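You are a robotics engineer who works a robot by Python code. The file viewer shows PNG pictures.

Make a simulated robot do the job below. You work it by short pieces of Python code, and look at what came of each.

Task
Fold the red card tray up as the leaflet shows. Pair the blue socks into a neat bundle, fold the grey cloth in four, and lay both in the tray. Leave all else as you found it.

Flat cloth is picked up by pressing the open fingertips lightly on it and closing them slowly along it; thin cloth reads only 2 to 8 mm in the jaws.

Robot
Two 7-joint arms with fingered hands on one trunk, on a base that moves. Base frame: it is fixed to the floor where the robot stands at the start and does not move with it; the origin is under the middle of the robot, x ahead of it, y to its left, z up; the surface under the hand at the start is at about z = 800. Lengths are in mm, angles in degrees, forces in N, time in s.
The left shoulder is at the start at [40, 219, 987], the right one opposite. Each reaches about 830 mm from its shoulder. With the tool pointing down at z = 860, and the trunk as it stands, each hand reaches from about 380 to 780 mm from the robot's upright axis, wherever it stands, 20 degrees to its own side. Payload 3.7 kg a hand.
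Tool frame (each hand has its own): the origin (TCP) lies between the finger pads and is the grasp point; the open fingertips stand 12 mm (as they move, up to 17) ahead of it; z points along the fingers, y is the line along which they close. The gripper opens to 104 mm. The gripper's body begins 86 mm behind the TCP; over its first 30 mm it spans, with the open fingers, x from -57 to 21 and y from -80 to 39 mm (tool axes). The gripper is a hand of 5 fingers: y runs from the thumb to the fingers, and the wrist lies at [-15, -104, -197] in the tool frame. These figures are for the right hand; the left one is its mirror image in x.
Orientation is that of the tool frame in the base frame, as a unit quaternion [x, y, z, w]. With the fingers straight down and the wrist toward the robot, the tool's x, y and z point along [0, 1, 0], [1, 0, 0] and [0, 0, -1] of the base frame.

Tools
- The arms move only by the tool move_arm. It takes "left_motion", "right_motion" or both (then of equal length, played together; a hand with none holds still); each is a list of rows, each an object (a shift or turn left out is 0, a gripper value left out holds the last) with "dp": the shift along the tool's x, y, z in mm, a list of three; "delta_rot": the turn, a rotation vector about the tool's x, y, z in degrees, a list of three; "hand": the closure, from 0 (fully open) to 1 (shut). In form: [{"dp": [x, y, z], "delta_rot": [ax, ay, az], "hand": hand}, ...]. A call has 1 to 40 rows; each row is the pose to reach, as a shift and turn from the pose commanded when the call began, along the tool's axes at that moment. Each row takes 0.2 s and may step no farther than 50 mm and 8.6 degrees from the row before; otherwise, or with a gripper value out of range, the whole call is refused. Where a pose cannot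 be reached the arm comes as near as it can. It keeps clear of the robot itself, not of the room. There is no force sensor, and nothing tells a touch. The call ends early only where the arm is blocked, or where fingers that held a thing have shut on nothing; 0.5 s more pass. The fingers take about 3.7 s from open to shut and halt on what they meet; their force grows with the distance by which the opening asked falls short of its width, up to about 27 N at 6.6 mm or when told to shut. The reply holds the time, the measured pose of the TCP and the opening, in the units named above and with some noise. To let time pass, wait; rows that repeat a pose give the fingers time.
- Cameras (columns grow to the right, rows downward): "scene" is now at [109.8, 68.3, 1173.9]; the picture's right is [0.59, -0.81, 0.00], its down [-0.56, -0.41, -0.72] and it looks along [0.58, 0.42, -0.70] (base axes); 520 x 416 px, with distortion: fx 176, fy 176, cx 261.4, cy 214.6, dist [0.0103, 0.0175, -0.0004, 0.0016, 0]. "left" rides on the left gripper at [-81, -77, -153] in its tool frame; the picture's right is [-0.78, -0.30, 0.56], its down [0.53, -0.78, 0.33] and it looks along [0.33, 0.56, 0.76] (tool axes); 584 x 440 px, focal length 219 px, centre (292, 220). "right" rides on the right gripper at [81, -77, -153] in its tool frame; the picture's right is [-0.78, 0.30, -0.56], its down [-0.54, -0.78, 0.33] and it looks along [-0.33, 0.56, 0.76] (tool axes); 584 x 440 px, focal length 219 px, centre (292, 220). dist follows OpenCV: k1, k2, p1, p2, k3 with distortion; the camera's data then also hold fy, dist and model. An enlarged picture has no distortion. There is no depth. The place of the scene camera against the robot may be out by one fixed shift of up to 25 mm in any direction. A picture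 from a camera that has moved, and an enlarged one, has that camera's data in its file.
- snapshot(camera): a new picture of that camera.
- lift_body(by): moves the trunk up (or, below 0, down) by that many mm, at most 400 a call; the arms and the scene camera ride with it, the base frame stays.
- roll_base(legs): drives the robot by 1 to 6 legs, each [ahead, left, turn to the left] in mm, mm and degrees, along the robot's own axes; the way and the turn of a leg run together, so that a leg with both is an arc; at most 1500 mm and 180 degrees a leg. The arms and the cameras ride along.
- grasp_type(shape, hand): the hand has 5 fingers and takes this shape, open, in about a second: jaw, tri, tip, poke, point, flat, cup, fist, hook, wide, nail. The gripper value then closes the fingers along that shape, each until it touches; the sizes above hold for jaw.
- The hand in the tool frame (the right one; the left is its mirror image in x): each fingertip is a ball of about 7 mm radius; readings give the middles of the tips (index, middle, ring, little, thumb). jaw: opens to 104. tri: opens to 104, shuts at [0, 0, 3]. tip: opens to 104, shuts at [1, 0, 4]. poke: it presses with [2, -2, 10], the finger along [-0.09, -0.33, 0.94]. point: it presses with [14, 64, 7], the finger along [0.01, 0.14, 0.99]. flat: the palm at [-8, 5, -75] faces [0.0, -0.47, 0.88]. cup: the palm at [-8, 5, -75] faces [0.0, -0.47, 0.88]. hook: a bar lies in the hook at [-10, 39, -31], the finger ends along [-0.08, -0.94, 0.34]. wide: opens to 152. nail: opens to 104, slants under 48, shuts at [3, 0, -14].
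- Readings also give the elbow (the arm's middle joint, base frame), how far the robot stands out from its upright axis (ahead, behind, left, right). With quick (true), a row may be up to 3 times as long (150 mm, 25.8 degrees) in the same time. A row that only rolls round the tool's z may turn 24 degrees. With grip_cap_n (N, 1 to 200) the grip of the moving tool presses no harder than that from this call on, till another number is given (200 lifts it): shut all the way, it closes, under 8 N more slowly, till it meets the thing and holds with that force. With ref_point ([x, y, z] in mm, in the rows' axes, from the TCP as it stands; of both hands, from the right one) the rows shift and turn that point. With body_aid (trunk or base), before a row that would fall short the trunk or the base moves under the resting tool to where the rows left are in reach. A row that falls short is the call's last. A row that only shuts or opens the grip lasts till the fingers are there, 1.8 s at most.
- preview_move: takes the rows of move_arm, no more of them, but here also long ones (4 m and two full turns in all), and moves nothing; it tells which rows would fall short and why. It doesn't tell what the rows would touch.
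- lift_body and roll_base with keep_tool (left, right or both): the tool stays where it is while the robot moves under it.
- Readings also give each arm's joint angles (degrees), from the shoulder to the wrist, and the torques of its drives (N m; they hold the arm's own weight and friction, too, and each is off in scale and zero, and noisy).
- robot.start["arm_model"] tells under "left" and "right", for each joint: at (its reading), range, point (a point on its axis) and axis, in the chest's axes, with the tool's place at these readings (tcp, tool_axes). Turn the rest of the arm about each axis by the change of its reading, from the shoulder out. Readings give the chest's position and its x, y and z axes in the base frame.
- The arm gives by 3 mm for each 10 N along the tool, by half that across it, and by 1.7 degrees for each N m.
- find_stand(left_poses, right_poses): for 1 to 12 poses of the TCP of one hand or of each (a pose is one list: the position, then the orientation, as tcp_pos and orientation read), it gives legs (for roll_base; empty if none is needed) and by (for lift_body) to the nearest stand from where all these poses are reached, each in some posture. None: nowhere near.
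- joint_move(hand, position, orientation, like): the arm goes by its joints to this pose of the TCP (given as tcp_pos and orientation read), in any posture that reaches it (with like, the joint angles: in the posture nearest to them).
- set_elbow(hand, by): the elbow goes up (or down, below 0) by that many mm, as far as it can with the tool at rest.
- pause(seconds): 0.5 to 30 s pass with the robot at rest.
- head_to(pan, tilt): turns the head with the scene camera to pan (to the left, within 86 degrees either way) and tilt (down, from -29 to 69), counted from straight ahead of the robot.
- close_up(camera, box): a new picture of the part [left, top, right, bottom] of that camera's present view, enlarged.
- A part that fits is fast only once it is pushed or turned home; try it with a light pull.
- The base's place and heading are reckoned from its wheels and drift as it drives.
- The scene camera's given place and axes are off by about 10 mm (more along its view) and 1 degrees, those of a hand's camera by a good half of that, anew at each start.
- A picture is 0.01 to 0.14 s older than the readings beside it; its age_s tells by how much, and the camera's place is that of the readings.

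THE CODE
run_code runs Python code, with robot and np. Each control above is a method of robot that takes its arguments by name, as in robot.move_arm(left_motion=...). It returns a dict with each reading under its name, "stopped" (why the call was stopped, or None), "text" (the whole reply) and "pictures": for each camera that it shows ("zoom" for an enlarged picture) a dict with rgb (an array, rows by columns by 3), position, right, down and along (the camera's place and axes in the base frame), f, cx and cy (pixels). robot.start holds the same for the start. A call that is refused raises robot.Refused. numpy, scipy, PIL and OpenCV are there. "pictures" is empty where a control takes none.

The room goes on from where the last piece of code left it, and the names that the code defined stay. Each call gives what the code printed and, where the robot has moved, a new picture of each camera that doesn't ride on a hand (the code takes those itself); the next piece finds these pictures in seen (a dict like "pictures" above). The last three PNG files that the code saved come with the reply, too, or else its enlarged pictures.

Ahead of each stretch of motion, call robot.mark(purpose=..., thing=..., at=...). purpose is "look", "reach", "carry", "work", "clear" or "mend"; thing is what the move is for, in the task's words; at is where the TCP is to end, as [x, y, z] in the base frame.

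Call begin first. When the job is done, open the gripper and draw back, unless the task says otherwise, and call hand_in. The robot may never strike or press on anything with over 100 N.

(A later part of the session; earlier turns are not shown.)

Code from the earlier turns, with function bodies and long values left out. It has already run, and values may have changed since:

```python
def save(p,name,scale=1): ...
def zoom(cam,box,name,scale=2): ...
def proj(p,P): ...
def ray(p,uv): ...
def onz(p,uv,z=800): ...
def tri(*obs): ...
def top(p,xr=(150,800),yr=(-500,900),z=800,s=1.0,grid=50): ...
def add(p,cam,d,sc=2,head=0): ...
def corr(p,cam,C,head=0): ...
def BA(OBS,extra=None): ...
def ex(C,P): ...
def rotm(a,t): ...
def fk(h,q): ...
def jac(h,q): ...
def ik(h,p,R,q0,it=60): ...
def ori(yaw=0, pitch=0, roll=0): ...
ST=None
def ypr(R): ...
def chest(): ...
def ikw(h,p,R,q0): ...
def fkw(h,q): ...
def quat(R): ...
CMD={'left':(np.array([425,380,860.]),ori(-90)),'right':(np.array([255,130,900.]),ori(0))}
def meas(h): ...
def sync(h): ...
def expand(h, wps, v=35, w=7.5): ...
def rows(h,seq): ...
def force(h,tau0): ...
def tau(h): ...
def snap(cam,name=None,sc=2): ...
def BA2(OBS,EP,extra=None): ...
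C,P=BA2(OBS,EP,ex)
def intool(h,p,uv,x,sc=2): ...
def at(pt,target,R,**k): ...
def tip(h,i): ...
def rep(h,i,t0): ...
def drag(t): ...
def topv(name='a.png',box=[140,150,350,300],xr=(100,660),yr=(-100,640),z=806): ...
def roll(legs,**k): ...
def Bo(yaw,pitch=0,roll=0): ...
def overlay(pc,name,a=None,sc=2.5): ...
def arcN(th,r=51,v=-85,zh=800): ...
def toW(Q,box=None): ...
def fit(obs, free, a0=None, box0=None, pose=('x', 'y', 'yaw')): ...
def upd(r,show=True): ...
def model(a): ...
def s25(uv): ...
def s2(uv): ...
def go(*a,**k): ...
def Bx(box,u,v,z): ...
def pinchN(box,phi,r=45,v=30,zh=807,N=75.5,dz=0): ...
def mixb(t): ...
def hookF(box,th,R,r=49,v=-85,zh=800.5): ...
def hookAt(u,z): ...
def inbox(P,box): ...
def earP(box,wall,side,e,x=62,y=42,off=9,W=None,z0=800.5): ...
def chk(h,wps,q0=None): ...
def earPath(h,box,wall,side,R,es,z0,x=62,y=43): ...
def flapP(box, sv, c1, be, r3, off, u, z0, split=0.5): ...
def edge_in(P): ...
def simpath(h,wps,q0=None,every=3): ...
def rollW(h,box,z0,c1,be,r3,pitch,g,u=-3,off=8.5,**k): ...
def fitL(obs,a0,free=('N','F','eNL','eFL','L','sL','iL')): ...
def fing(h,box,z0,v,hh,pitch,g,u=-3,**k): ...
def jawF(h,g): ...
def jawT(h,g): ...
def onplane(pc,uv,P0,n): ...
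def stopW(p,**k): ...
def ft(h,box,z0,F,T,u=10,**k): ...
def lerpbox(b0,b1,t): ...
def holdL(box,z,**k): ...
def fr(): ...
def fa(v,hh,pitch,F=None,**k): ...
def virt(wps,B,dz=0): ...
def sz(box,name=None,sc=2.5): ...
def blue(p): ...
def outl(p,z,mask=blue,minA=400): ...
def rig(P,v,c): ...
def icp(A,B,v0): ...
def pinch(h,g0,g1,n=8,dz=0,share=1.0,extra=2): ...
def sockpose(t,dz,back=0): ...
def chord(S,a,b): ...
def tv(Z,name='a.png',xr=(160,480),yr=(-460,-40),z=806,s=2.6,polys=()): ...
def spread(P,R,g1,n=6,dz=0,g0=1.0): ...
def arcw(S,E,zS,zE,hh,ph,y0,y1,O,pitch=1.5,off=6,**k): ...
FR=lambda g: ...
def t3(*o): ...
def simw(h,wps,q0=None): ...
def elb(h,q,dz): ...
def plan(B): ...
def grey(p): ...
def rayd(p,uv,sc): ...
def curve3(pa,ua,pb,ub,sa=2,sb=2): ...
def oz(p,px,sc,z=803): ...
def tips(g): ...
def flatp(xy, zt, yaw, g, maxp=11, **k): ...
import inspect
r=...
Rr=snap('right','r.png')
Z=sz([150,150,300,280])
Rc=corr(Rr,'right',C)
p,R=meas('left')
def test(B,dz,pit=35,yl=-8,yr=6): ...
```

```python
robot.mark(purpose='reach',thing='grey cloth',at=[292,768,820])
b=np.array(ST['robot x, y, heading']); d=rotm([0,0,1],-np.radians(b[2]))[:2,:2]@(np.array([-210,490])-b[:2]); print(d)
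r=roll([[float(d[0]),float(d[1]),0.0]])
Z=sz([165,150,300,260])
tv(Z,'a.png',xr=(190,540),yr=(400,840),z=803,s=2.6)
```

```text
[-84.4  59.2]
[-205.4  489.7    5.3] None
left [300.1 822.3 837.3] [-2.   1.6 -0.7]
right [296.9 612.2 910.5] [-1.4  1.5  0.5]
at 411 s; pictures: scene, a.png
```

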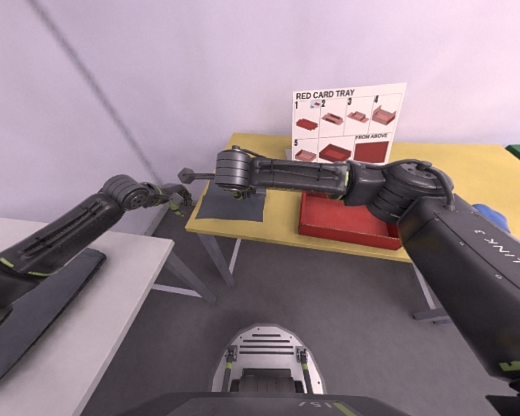

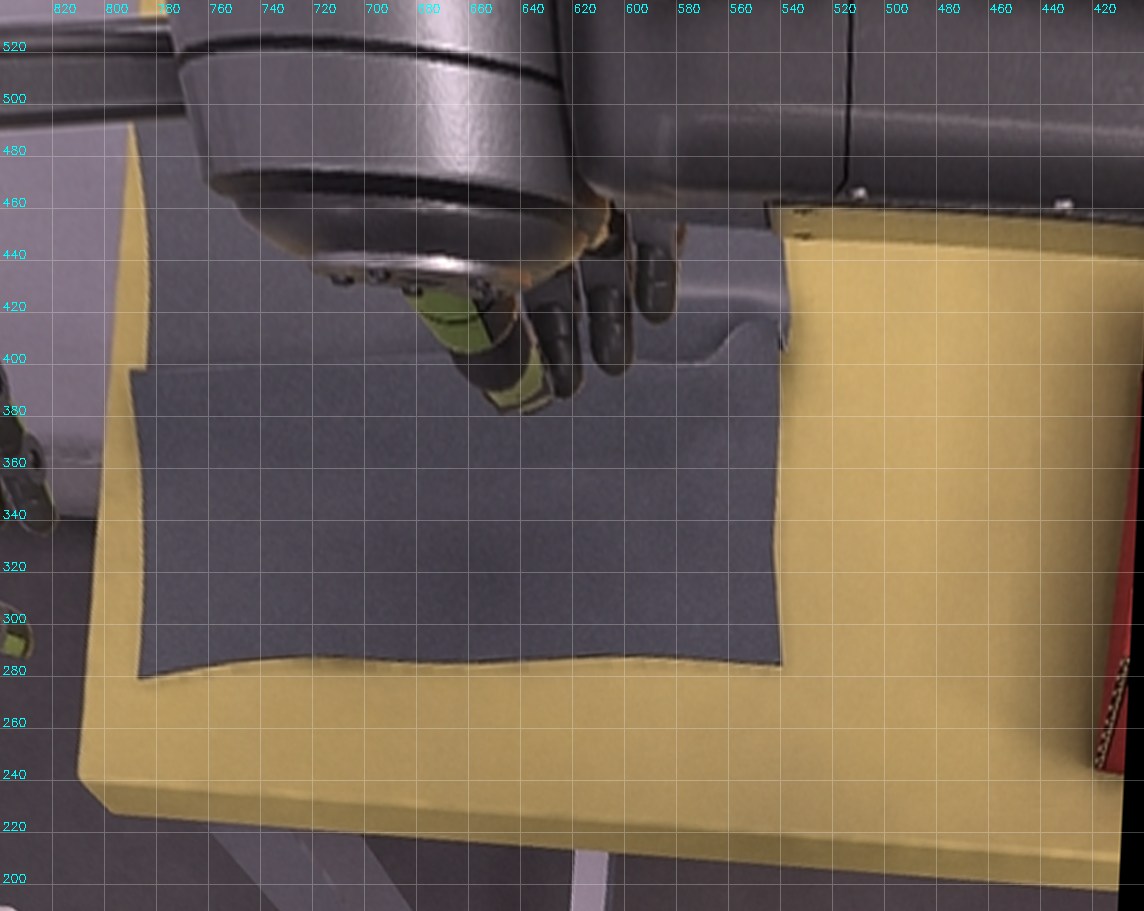

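```python
gD=0.54; FT=tips(gD)[0]; print(FT,tips(gD)[1])
RL=ori(-8,-6); RR=ori(8,-6)
robot.mark(purpose='reach',thing='grey cloth',at=[290,771,814])
r=go(left=[at(FT,[321,767,830],RL,g=gD,n=7),at(FT,[321,767,820],RL,g=gD,n=3)],right=[at(FT,[327,560,835],RR,g=gD,n=7),at(FT,[327,560,814],RR,g=gD,n=3)])
tL=np.array(ST['left_joint torques']); tR=np.array(ST['right_joint torques'])
print(ST['left_fingertips'],ST['right_fingertips'])
r=go(left=[at(FT,[321,767,812.5],RL,n=3)],right=[at(FT,[327,560,805.8],RR,n=3)])
rep('left',1,tL); rep('right',1,tR)
print(ST['left_fingertips'],ST['right_fingertips'])
zl=zoom('left',[240,170,380,310],'zl.png',2); zr=zoom('right',[204,170,344,310],'zr.png',2)
```

```text
[ 0.  31.3  4.2] [  0.  -31.8   2.9]
left [288.5 772.5 826.9] err [-2.1  1.2 -0.5] ypr [-8.  -5.8 -0.1] w 47.1 q [ 45.  48. -47. 101.  49. -73.  27.]
right [295.3 557.1 821.9] err [-1.3  1.4  0.5] ypr [ 8.3 -6.   0.1] w 47.4 q [ 73.  14. -88.  91.  43. -80.  78.]
t 413.7
[[-6.8, 31.2, 4.6], [10.1, 31.0, 3.7], [28.0, 30.8, -0.1], [42.7, 33.1, -11.6], [0.2, -32.2, 3.8]] [[6.1, 31.2, 4.3], [-12.3, 30.7, 3.6], [-27.8, 30.8, 0.7], [-43.0, 33.8, -11.2], [0.4, -32.2, 3.0]]
left [288.7 772.5 820.6] err [-1.9  1.2  0.7] ypr [-8.  -5.7 -0.1] w 47.1 q [ 44.  47. -47. 101.  48. -72.  27.]
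right [295.9 556.7 814.2] err [-0.7  1.   1. ] ypr [ 8.3 -5.8  0.1] w 47.4 q [ 72.  14. -89.  91.  42. -79.  78.]
t 414.8
e [-1.9  1.2  0.7] F [ 1.1 -0.3  1.7] tip [320.3 778.2 813.8] [ -6.8  31.2   4.6   0.2 -32.2   3.8] ypr [-8.  -5.7 -0.1]
e [-0.7  1.   1. ] F [ 0.5  0.1 -0.5] tip [327.5 548.9 807.5] [  6.1  31.2   4.3   0.4 -32.2   3. ] ypr [ 8.3 -5.8  0.1]
[[-6.8, 31.2, 4.6], [10.1, 31.0, 3.7], [28.0, 30.8, -0.1], [42.7, 33.1, -11.6], [0.2, -32.2, 3.8]] [[6.1, 31.2, 4.3], [-12.3, 30.7, 3.6], [-27.8, 30.8, 0.7], [-43.0, 33.8, -11.2], [0.4, -32.2, 3.0]]
at 415 s; pictures: scene, zl.png, zr.png
```

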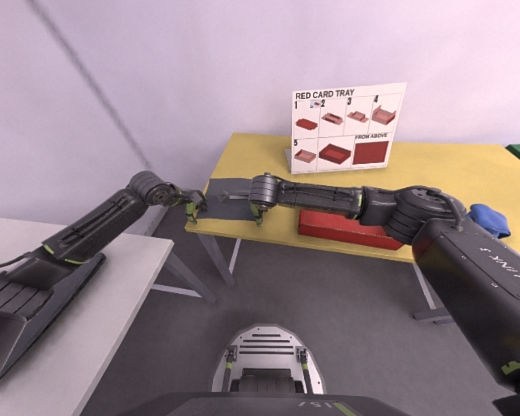

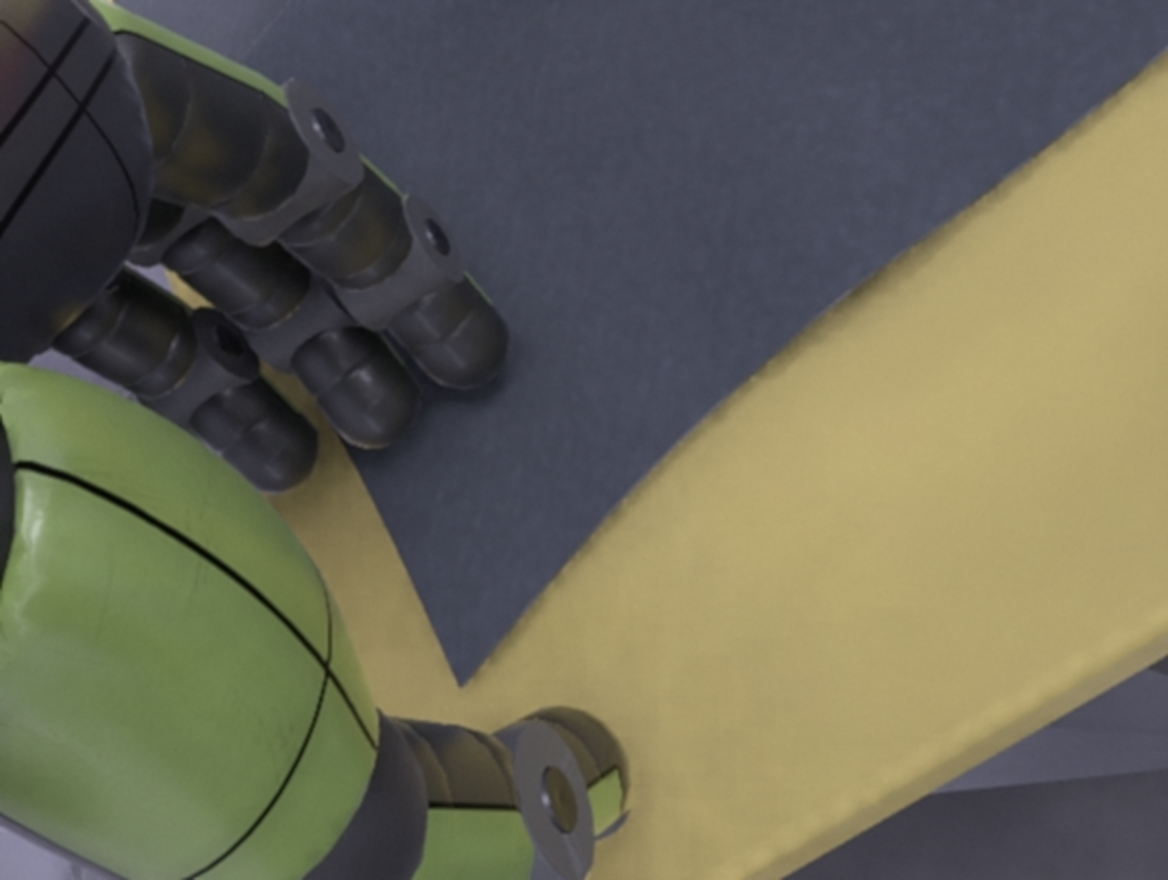

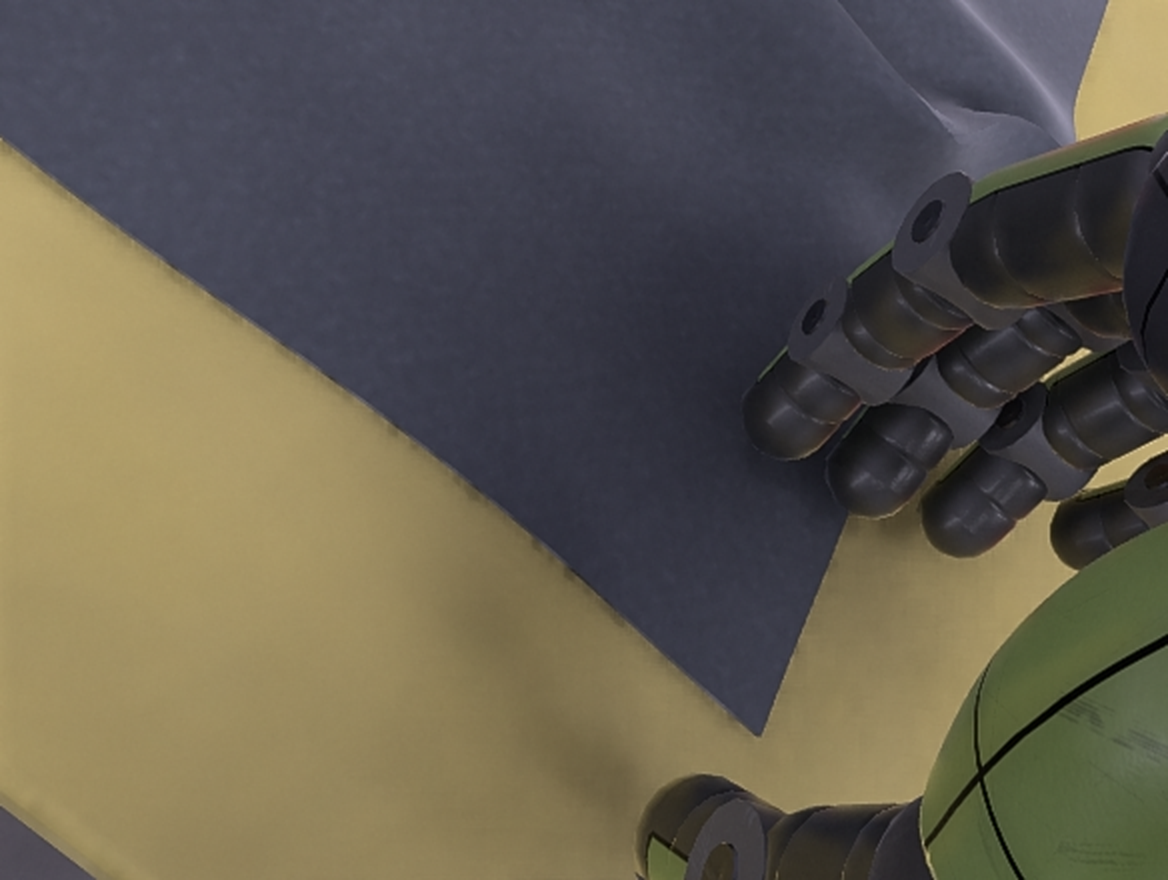

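```python
CMD['left']=(CMD['left'][0]+[-2.1,1.2,-0.5],CMD['left'][1]); CMD['right']=(CMD['right'][0]+[-1.3,1.4,0.5],CMD['right'][1])
RL2=ori(-11,-6); RR2=ori(5,-6)
robot.mark(purpose='work',thing='grey cloth',at=[218,724,819])
r=go(left=[at(FT,[319,768,812.0],RL,n=1),at(FT,[251,715.5,812.0],RL2,n=11)],right=[at(FT,[325.7,561.4,805.0],RR,n=1),at(FT,[232,508.5,805.0],RR2,n=11)])
rep('left',1,tL); rep('right',1,tR)
Z=sz([180,160,315,260])
tv(Z,'a.png',xr=(160,510),yr=(400,840),z=803,s=2.6)
L=snap('left','l.png'); Rr=snap('right','r.png')
```

```text
left [220.6 721.2 819.9] err [-0.2 -0.2  0.5] ypr [-11.1  -5.9  -0. ] w 47.4 q [ 38.  50. -48. 118.  43. -77.  37.]
right [201.4 505.7 812.9] err [ 0.  -0.1  0.5] ypr [ 5.3 -6.   0.1] w 47.7 q [ 68.  24. -91. 116.  37. -91.  92.]
t 417.7
e [-0.2 -0.2  0.5] F [0.6 0.1 3.7] tip [252.4 725.3 813. ] [ -6.8  31.2   4.6   0.2 -32.2   3.8] ypr [-11.1  -5.9  -0. ]
e [ 0.  -0.1  0.5] F [1.2 1.  4.3] tip [233.  497.2 806.1] [  6.1  31.2   4.3   0.4 -32.2   3. ] ypr [ 5.3 -6.   0.1]
at 418 s; pictures: scene, a.png, l.png, r.png
```

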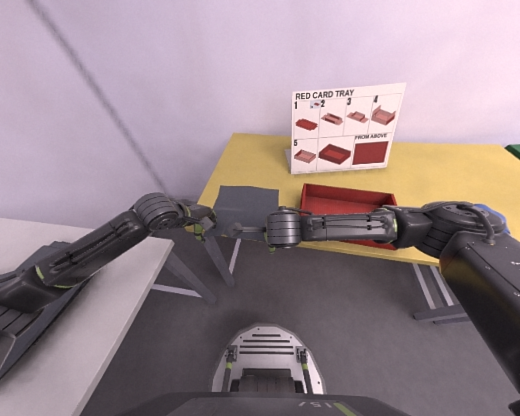

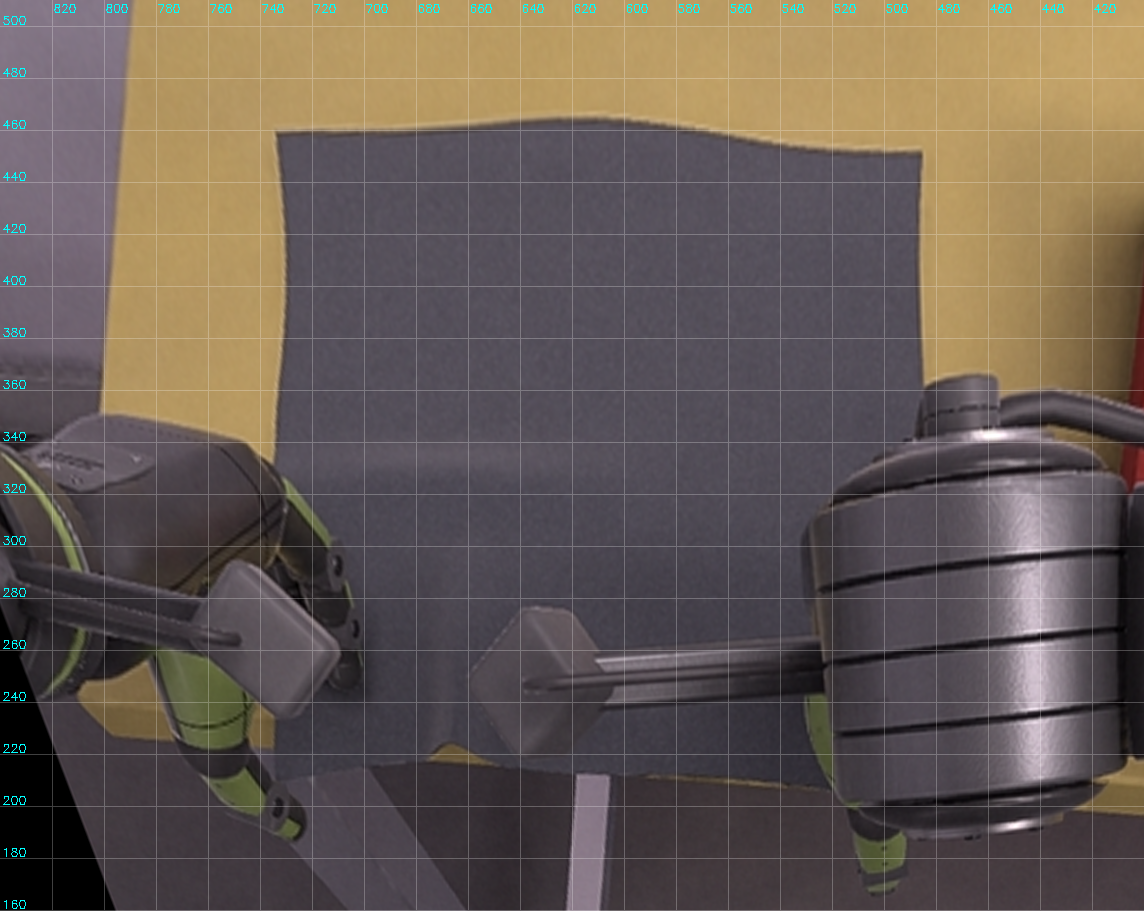

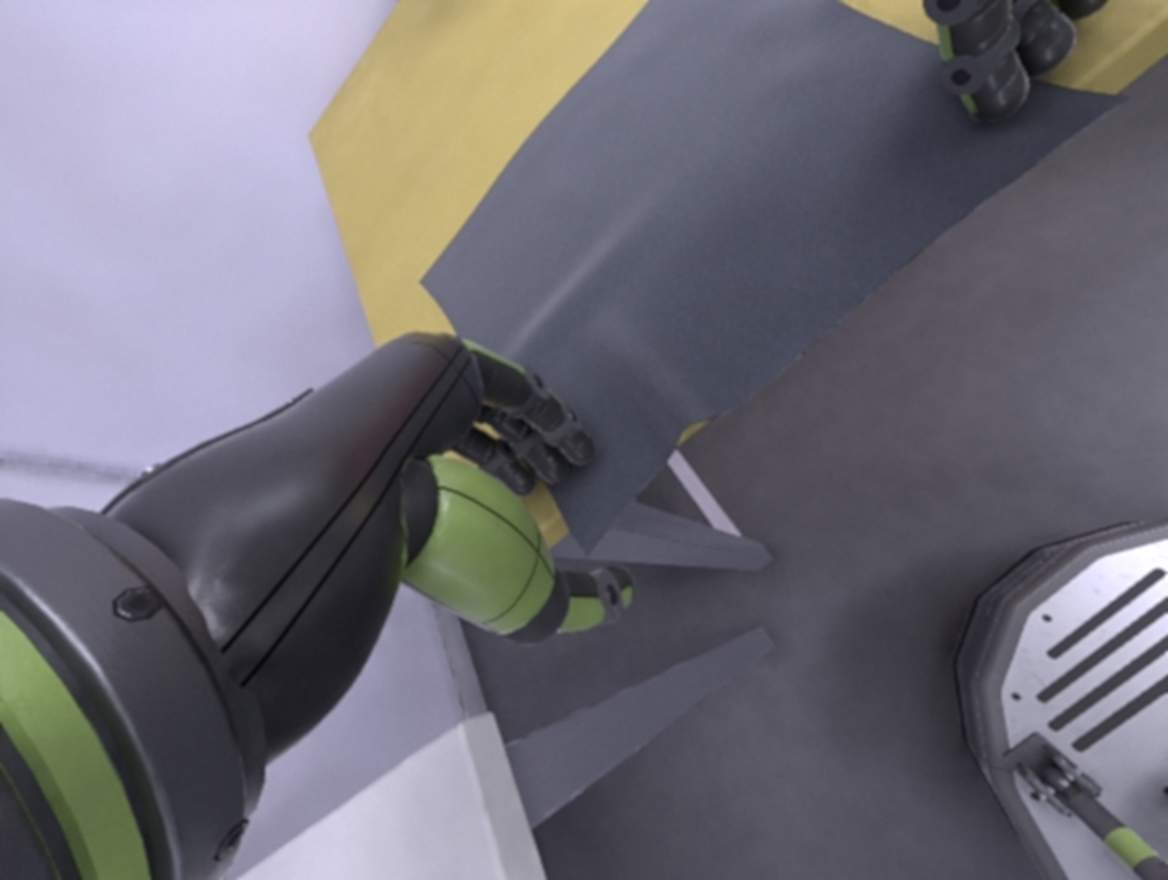

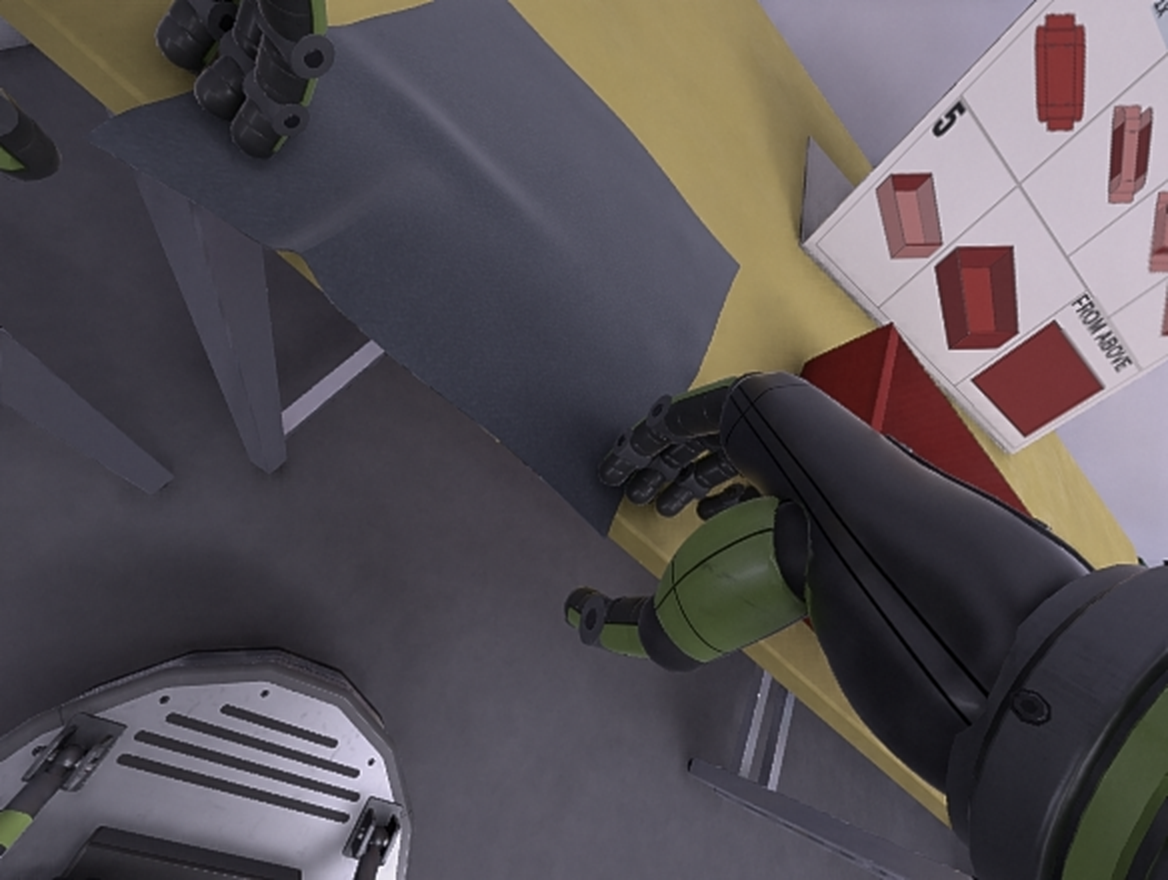

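```python
Lc=corr(L,'left',C); Rc=corr(Rr,'right',C)
print('NR',t3((Lc,(1128,97),2),(Rc,(607,535),2)),'NL',t3((Lc,(588,552),2),(Rc,(90,135),2)))
print('FL',t3((Lc,(420,283),2),(Rc,(445,-5),2)), oz(Lc,(420,283),2,806), 'FR',oz(Rc,(740,266),2,799))
zl=zoom('left',[240,200,370,310],'zl.png',2); zr=zoom('right',[260,210,370,320],'zr.png',2)
for z in (797,800,803): print(z,'r edge',oz(Rc,(620,520),2,z),oz(Rc,(660,557),2,z),'corner',oz(Rc,(607,535),2,z))
for z in (803,805): print(z,'l edge',oz(Lc,(543,517),2,z),'corner',oz(Lc,(588,552),2,z))
```

```text
NR [211. 490. 793.] NL [217. 738. 795.]
FL [377. 713. 838.] [458.8 736.1] FR [459.5 482. ]
797 r edge [218.2 489.5] [215. 459.] corner [207.4 492.9]
800 r edge [216.7 491.2] [213.6 461.2] corner [206.  494.5]
803 r edge [215.2 492.9] [212.1 463.3] corner [204.7 496.1]
803 l edge [245.  744.7] corner [216.2 734. ]
805 l edge [243.8 743.7] corner [215.4 733. ]
at 418 s; pictures: zl.png, zr.png
```

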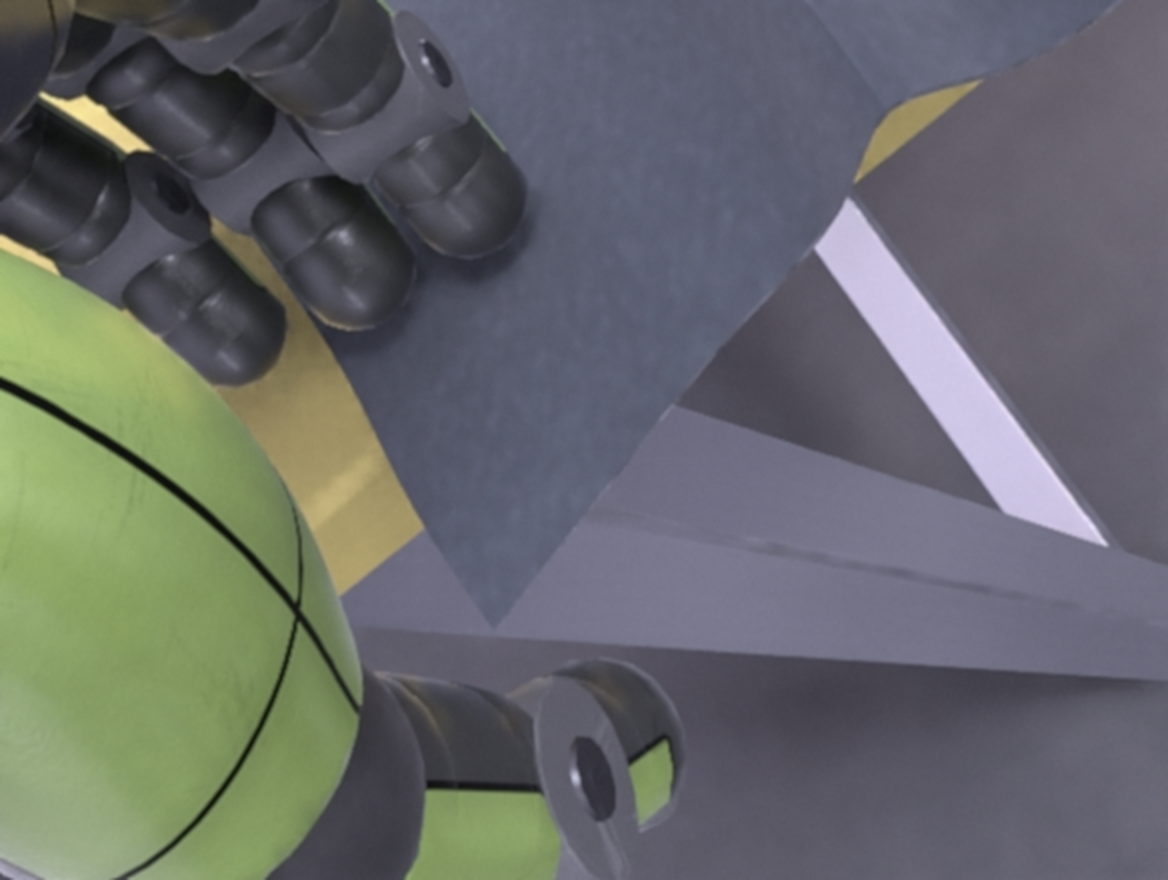

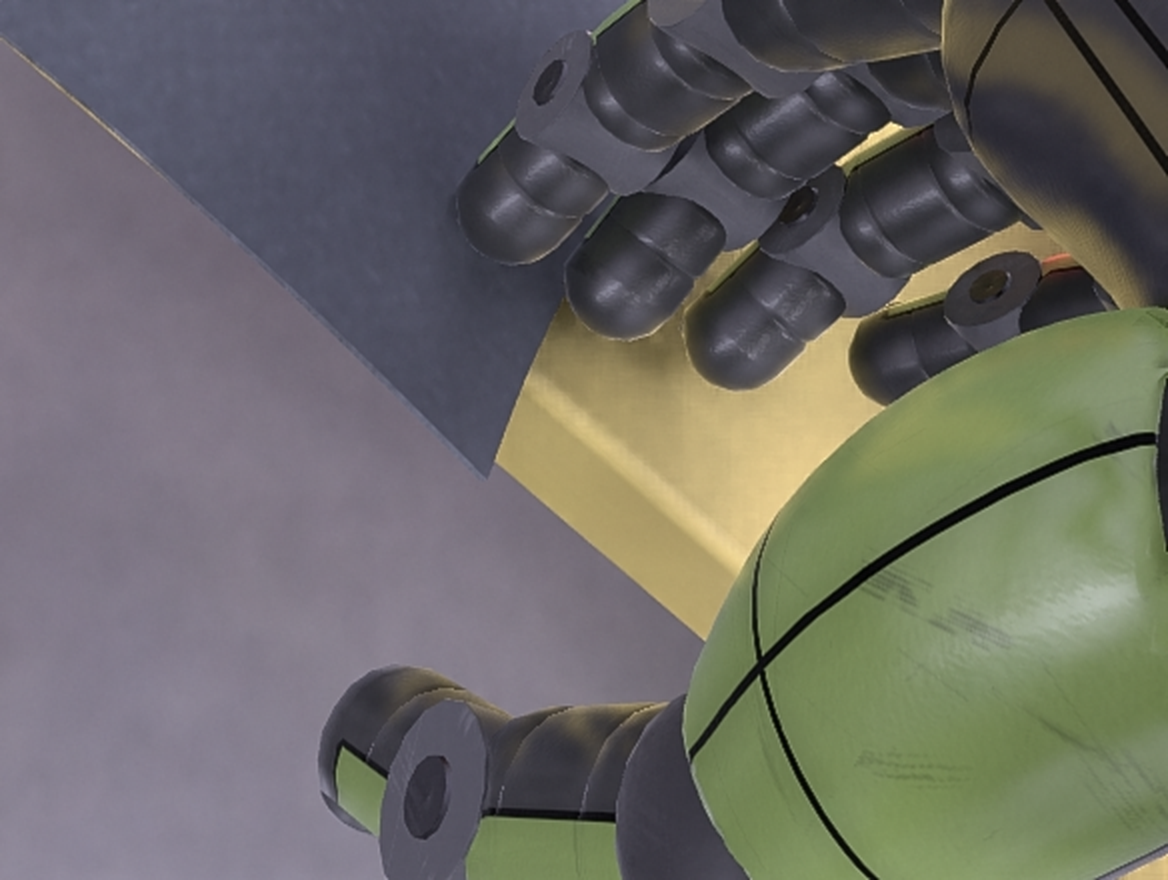

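```python
zlc=corr(zl,'left',C); zrc=corr(zr,'right',C)
print('R top',oz(zrc,(530,388),2,797),oz(zrc,(740,572),2,797))
for z in (775,772,768): print(' R bottom',z,oz(zrc,(497,463),2,z),oz(zrc,(705,640),2,z))
print('R corner',[oz(zrc,(487,477),2,z) for z in (799,797)],'side',oz(zrc,(555,315),2,799))
print('L top',oz(zlc,(315,508),2,804),oz(zlc,(377,467),2,804))
for z in (782,779,775): print(' L bottom',z,oz(zlc,(340,597),2,z),oz(zlc,(420,533),2,z))
print('L corner',[oz(zlc,(495,627),2,z) for z in (806,802,798)],'side',oz(zlc,(350,385),2,806))
for h,z in(('left',zlc),('right',zrc)):
    print(h,[ (np.round(tip(h,i)),np.round((proj(z,tip(h,i))+0.5)*2)) for i in (0,1,2,4)])
```

```text
R top [218.3 491.8] [215.3 452. ]
 R bottom 775 [217.1 479.7] [214. 437.]
 R bottom 772 [218.4 478. ] [215.3 434.7]
 R bottom 768 [220.2 475.8] [217.  431.7]
R corner [array([204.2, 493.4]), array([205.1, 492.3])] side [227.8 493.8]
L top [240.2 746.8] [238.5 737.1]
 L bottom 782 [240.1 761.7] [239.1 747.1]
 L bottom 779 [241.6 763.3] [240.5 748.5]
 L bottom 775 [243.5 765.5] [242.4 750.4]
L corner [array([213.2, 733.8]), array([214.8, 735.6]), array([216.4, 737.5])] side [248.  733.7]
left [(array([249., 709., 812.]), array([464., 225.])), (array([252., 725., 813.]), array([347., 300.])), (array([256., 743., 817.]), array([214., 370.])), (array([189., 728., 819.]), array([597., 795.]))]
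right [(array([231., 515., 805.]), array([474., 189.])), (array([233., 497., 806.]), array([585., 257.])), (array([234., 481., 809.]), array([694., 317.])), (array([169., 503., 813.]), array([366., 713.]))]
at 418 s; pictures: none, as the robot has not moved
```

```python
nT=np.array([np.cos(np.radians(-4.4)),np.sin(np.radians(-4.4)),0])
EE={'left':np.array([234.2,718,804.5]),'right':np.array([219.8,515,797.5])}
YW={'left':-10,'right':6}
def edgeF(h,a,z,pit,g,n=1,E=None,yaw=None):
    # fingertips at height z; the thumb keeps the side place of E
    R=ori(YW[h] if yaw is None else yaw,pit); F,T=tips(g); E=EE[h] if E is None else E
    d=R@(F-T); lat=np.array([-nT[1],nT[0],0])
    return at(F,E+a*nT+[0,0,z]+lat*(d@lat),R,g=g,n=n)
W={}
for h,d in(('left',3),('right',11)):
    p,R=CMD[h]; p1=p-d*nT+[0,0,-0.4]
    a0=(p1+R@FT-EE[h])@nT
    W[h]=[dict(p=p1,R=R,n=3),dict(p=p1+[0,0,7],R=R,n=1),edgeF(h,a0*0.7+5,17,2,0.52),edgeF(h,a0*0.4+10,17,10,0.50),edgeF(h,18,17,17.4,0.48),edgeF(h,20,17,24.8,0.46),edgeF(h,25,16,32,0.45),edgeF(h,33,16,38,0.45),edgeF(h,45.5,16,38,0.45,n=2)]
    for w in W[h][2:]: print(h,np.round(w['p']),'thumb',np.round([(w['p']+w['R']@tips(w['g'])[1]-EE[h])@v for v in (nT,[-nT[1],nT[0],0],[0,0,1])],1))
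    simpath(h,W[h],every=4)
r=go(left=W['left'],right=W['right'],preview=True)
```

```text
left [216. 716. 825.] thumb [-50.1  -0.   15.9]
left [216. 716. 820.] thumb [-50.5   0.    6.5]
left [218. 716. 815.] thumb [-48.1  -0.   -2.6]
left [220. 716. 810.] thumb [-44.9  -0.  -11.9]
left [227. 716. 805.] thumb [-36.6   0.  -21.4]
left [236. 715. 802.] thumb [-24.4   0.  -27.7]
left [249. 714. 802.] thumb [-11.9   0.  -27.7]
0 [220. 721. 819.] [ 38.  50. -48. 118.  43. -76.  37.] elbow [-67. 953. 978.] err 0.0
4 [217. 719. 825.] [ 36.  52. -48. 121.  39. -74.  40.] elbow [-78. 959. 978.] err 0.0
8 [218. 716. 815.] [ 19.  57. -45. 127.  12. -54.  52.] elbow [-138.  971.  967.] err 0.0
12 [243. 715. 802.] [  0.  48. -34. 119. -26. -31.  68.] elbow [-192.  937.  919.] err 0.0
13 [249. 714. 802.] [  2.  48. -35. 118. -25. -31.  68.] elbow [-186.  936.  918.] err 0.0
right [195. 523. 818.] thumb [-57.9   0.   15.9]
right [198. 523. 813.] thumb [-54.6  -0.    6.5]
right [205. 522. 808.] thumb [-47.4   0.   -2.6]
right [207. 522. 803.] thumb [-44.1  -0.  -11.9]
right [213. 521. 798.] thumb [-35.9   0.  -21.4]
right [223. 520. 795.] thumb [-23.7   0.  -27.7]
right [235. 519. 795.] thumb [-11.2   0.  -27.7]
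0 [198. 506. 812.] [ 68.  23. -91. 116.  37. -92.  93.] elbow [ 140.  191. 1026.] err 0.0
4 [192. 515. 818.] [ 68.  22. -93. 118.  32. -94.  95.] elbow [ 142.  200. 1025.] err 0.0
8 [205. 522. 808.] [  66.   19. -104.  120.    6.  -98.  104.] elbow [ 138.  214. 1008.] err 0.0
12 [229. 519. 795.] [  63.   16. -117.  112.  -19. -103.  113.] elbow [130. 227. 988.] err 0.0
13 [235. 519. 795.] [  63.   16. -117.  112.  -19. -101.  113.] elbow [131. 226. 990.] err 0.0
every row is in reach
left fingertips at the last pose, as now bent (base frame): [[274.0, 704.0, 817.0], [277.0, 721.0, 817.0], [278.0, 738.0, 820.0], [275.0, 754.0, 831.0], [226.0, 719.0, 779.0]]
right fingertips at the last pose, as now bent (base frame): [[262.0, 528.0, 810.0], [264.0, 511.0, 810.0], [263.0, 494.0, 813.0], [260.0, 478.0, 825.0], [213.0, 516.0, 772.0]]
at 418 s; pictures: scene
```

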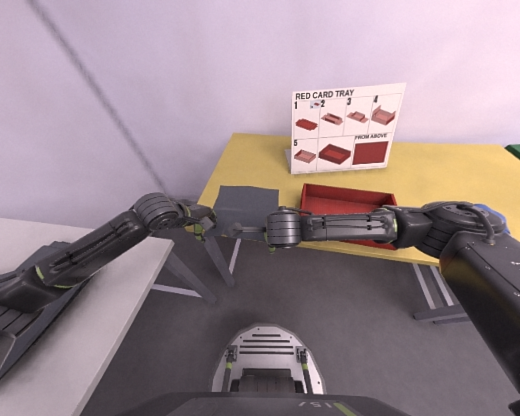

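```python
S=corr(snap('scene'),'scene',C,head=ST['robot x, y, heading'][2])
Pw=t3((Lc,(463,722),2),(S,(171,240),1)); print('white table corner',Pw)
if Pw[2]<815:
    robot.mark(purpose='reach',thing='grey cloth',at=[249,714,802])
    r=go(left=W['left'],right=W['right'])
    L=snap('left'); Rr=snap('right')
    zl=zoom('left',[240,190,380,320],'zl.png',2); zr=zoom('right',[204,190,344,320],'zr.png',2)
    save(L,'l.png',2)
```

```text
white table corner [198. 848. 788.]
left [248.6 715.2 800.6] err [-0.2  1.  -1. ] ypr [-9.8 37.8 -0.1] w 56.4 q [  2.  48. -35. 119. -24. -32.  67.]
right [236.2 518.7 794.5] err [ 0.9  0.  -0.1] ypr [ 6.5 37.8 -0.1] w 56.4 q [  63.   17. -116.  112.  -19. -101.  112.]
t 421.5
at 422 s; pictures: scene, zl.png, zr.png, l.png
```

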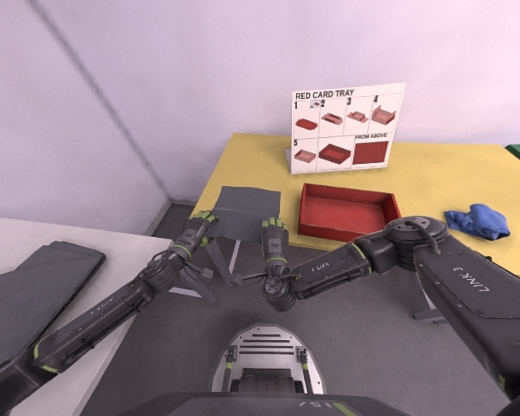

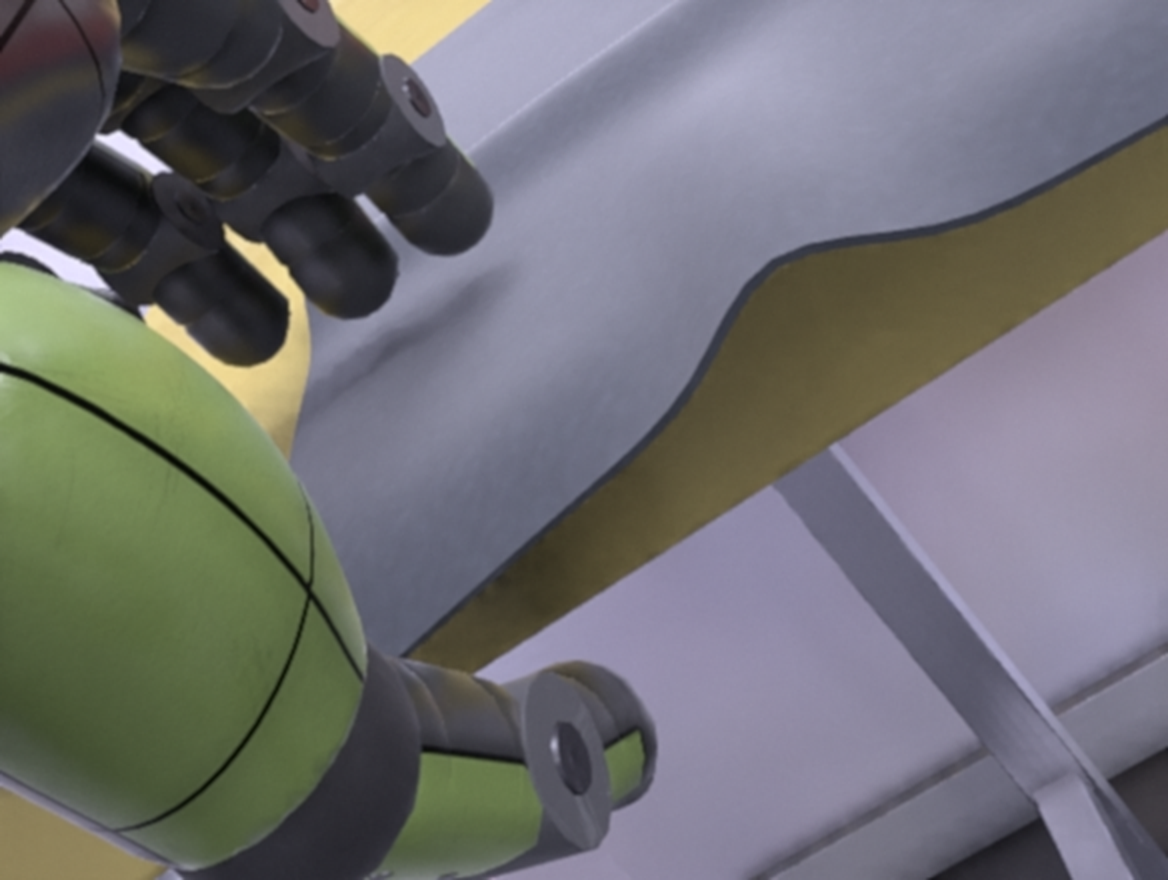

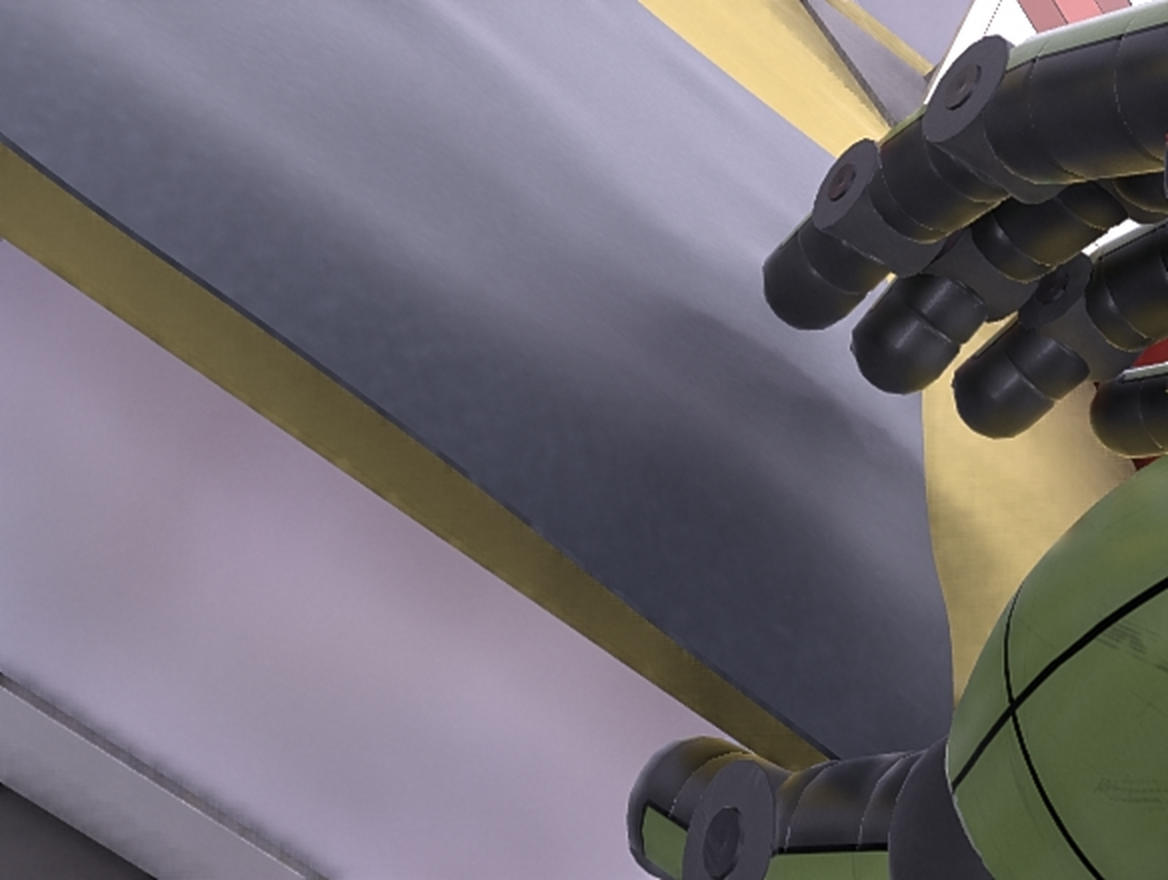

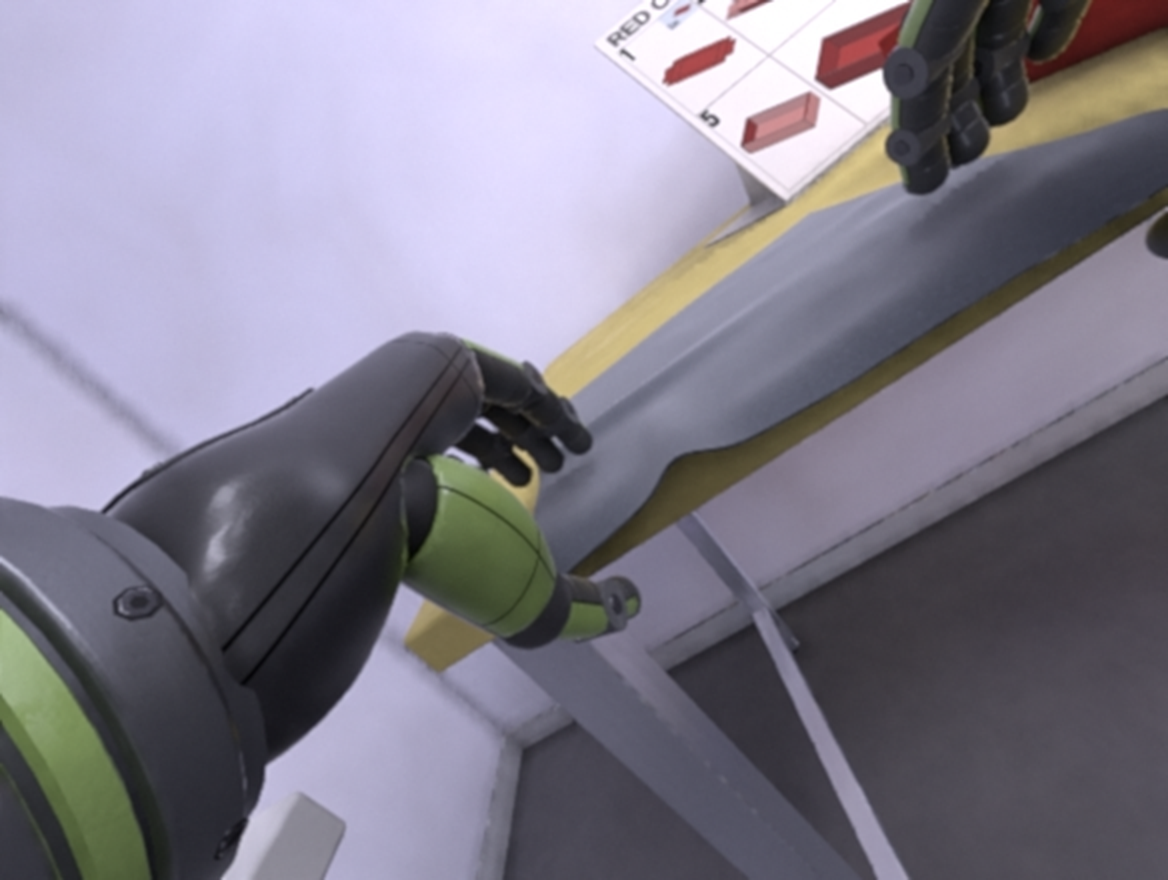

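```python
Z2=sz([0,220,150,370],'w.png',2.2)
Z=sz([180,170,315,280],'s.png')
print(ST['left_elbow'])
```

```text
[-185.9, 937.0, 916.9]
at 422 s; pictures: w.png, s.png
```

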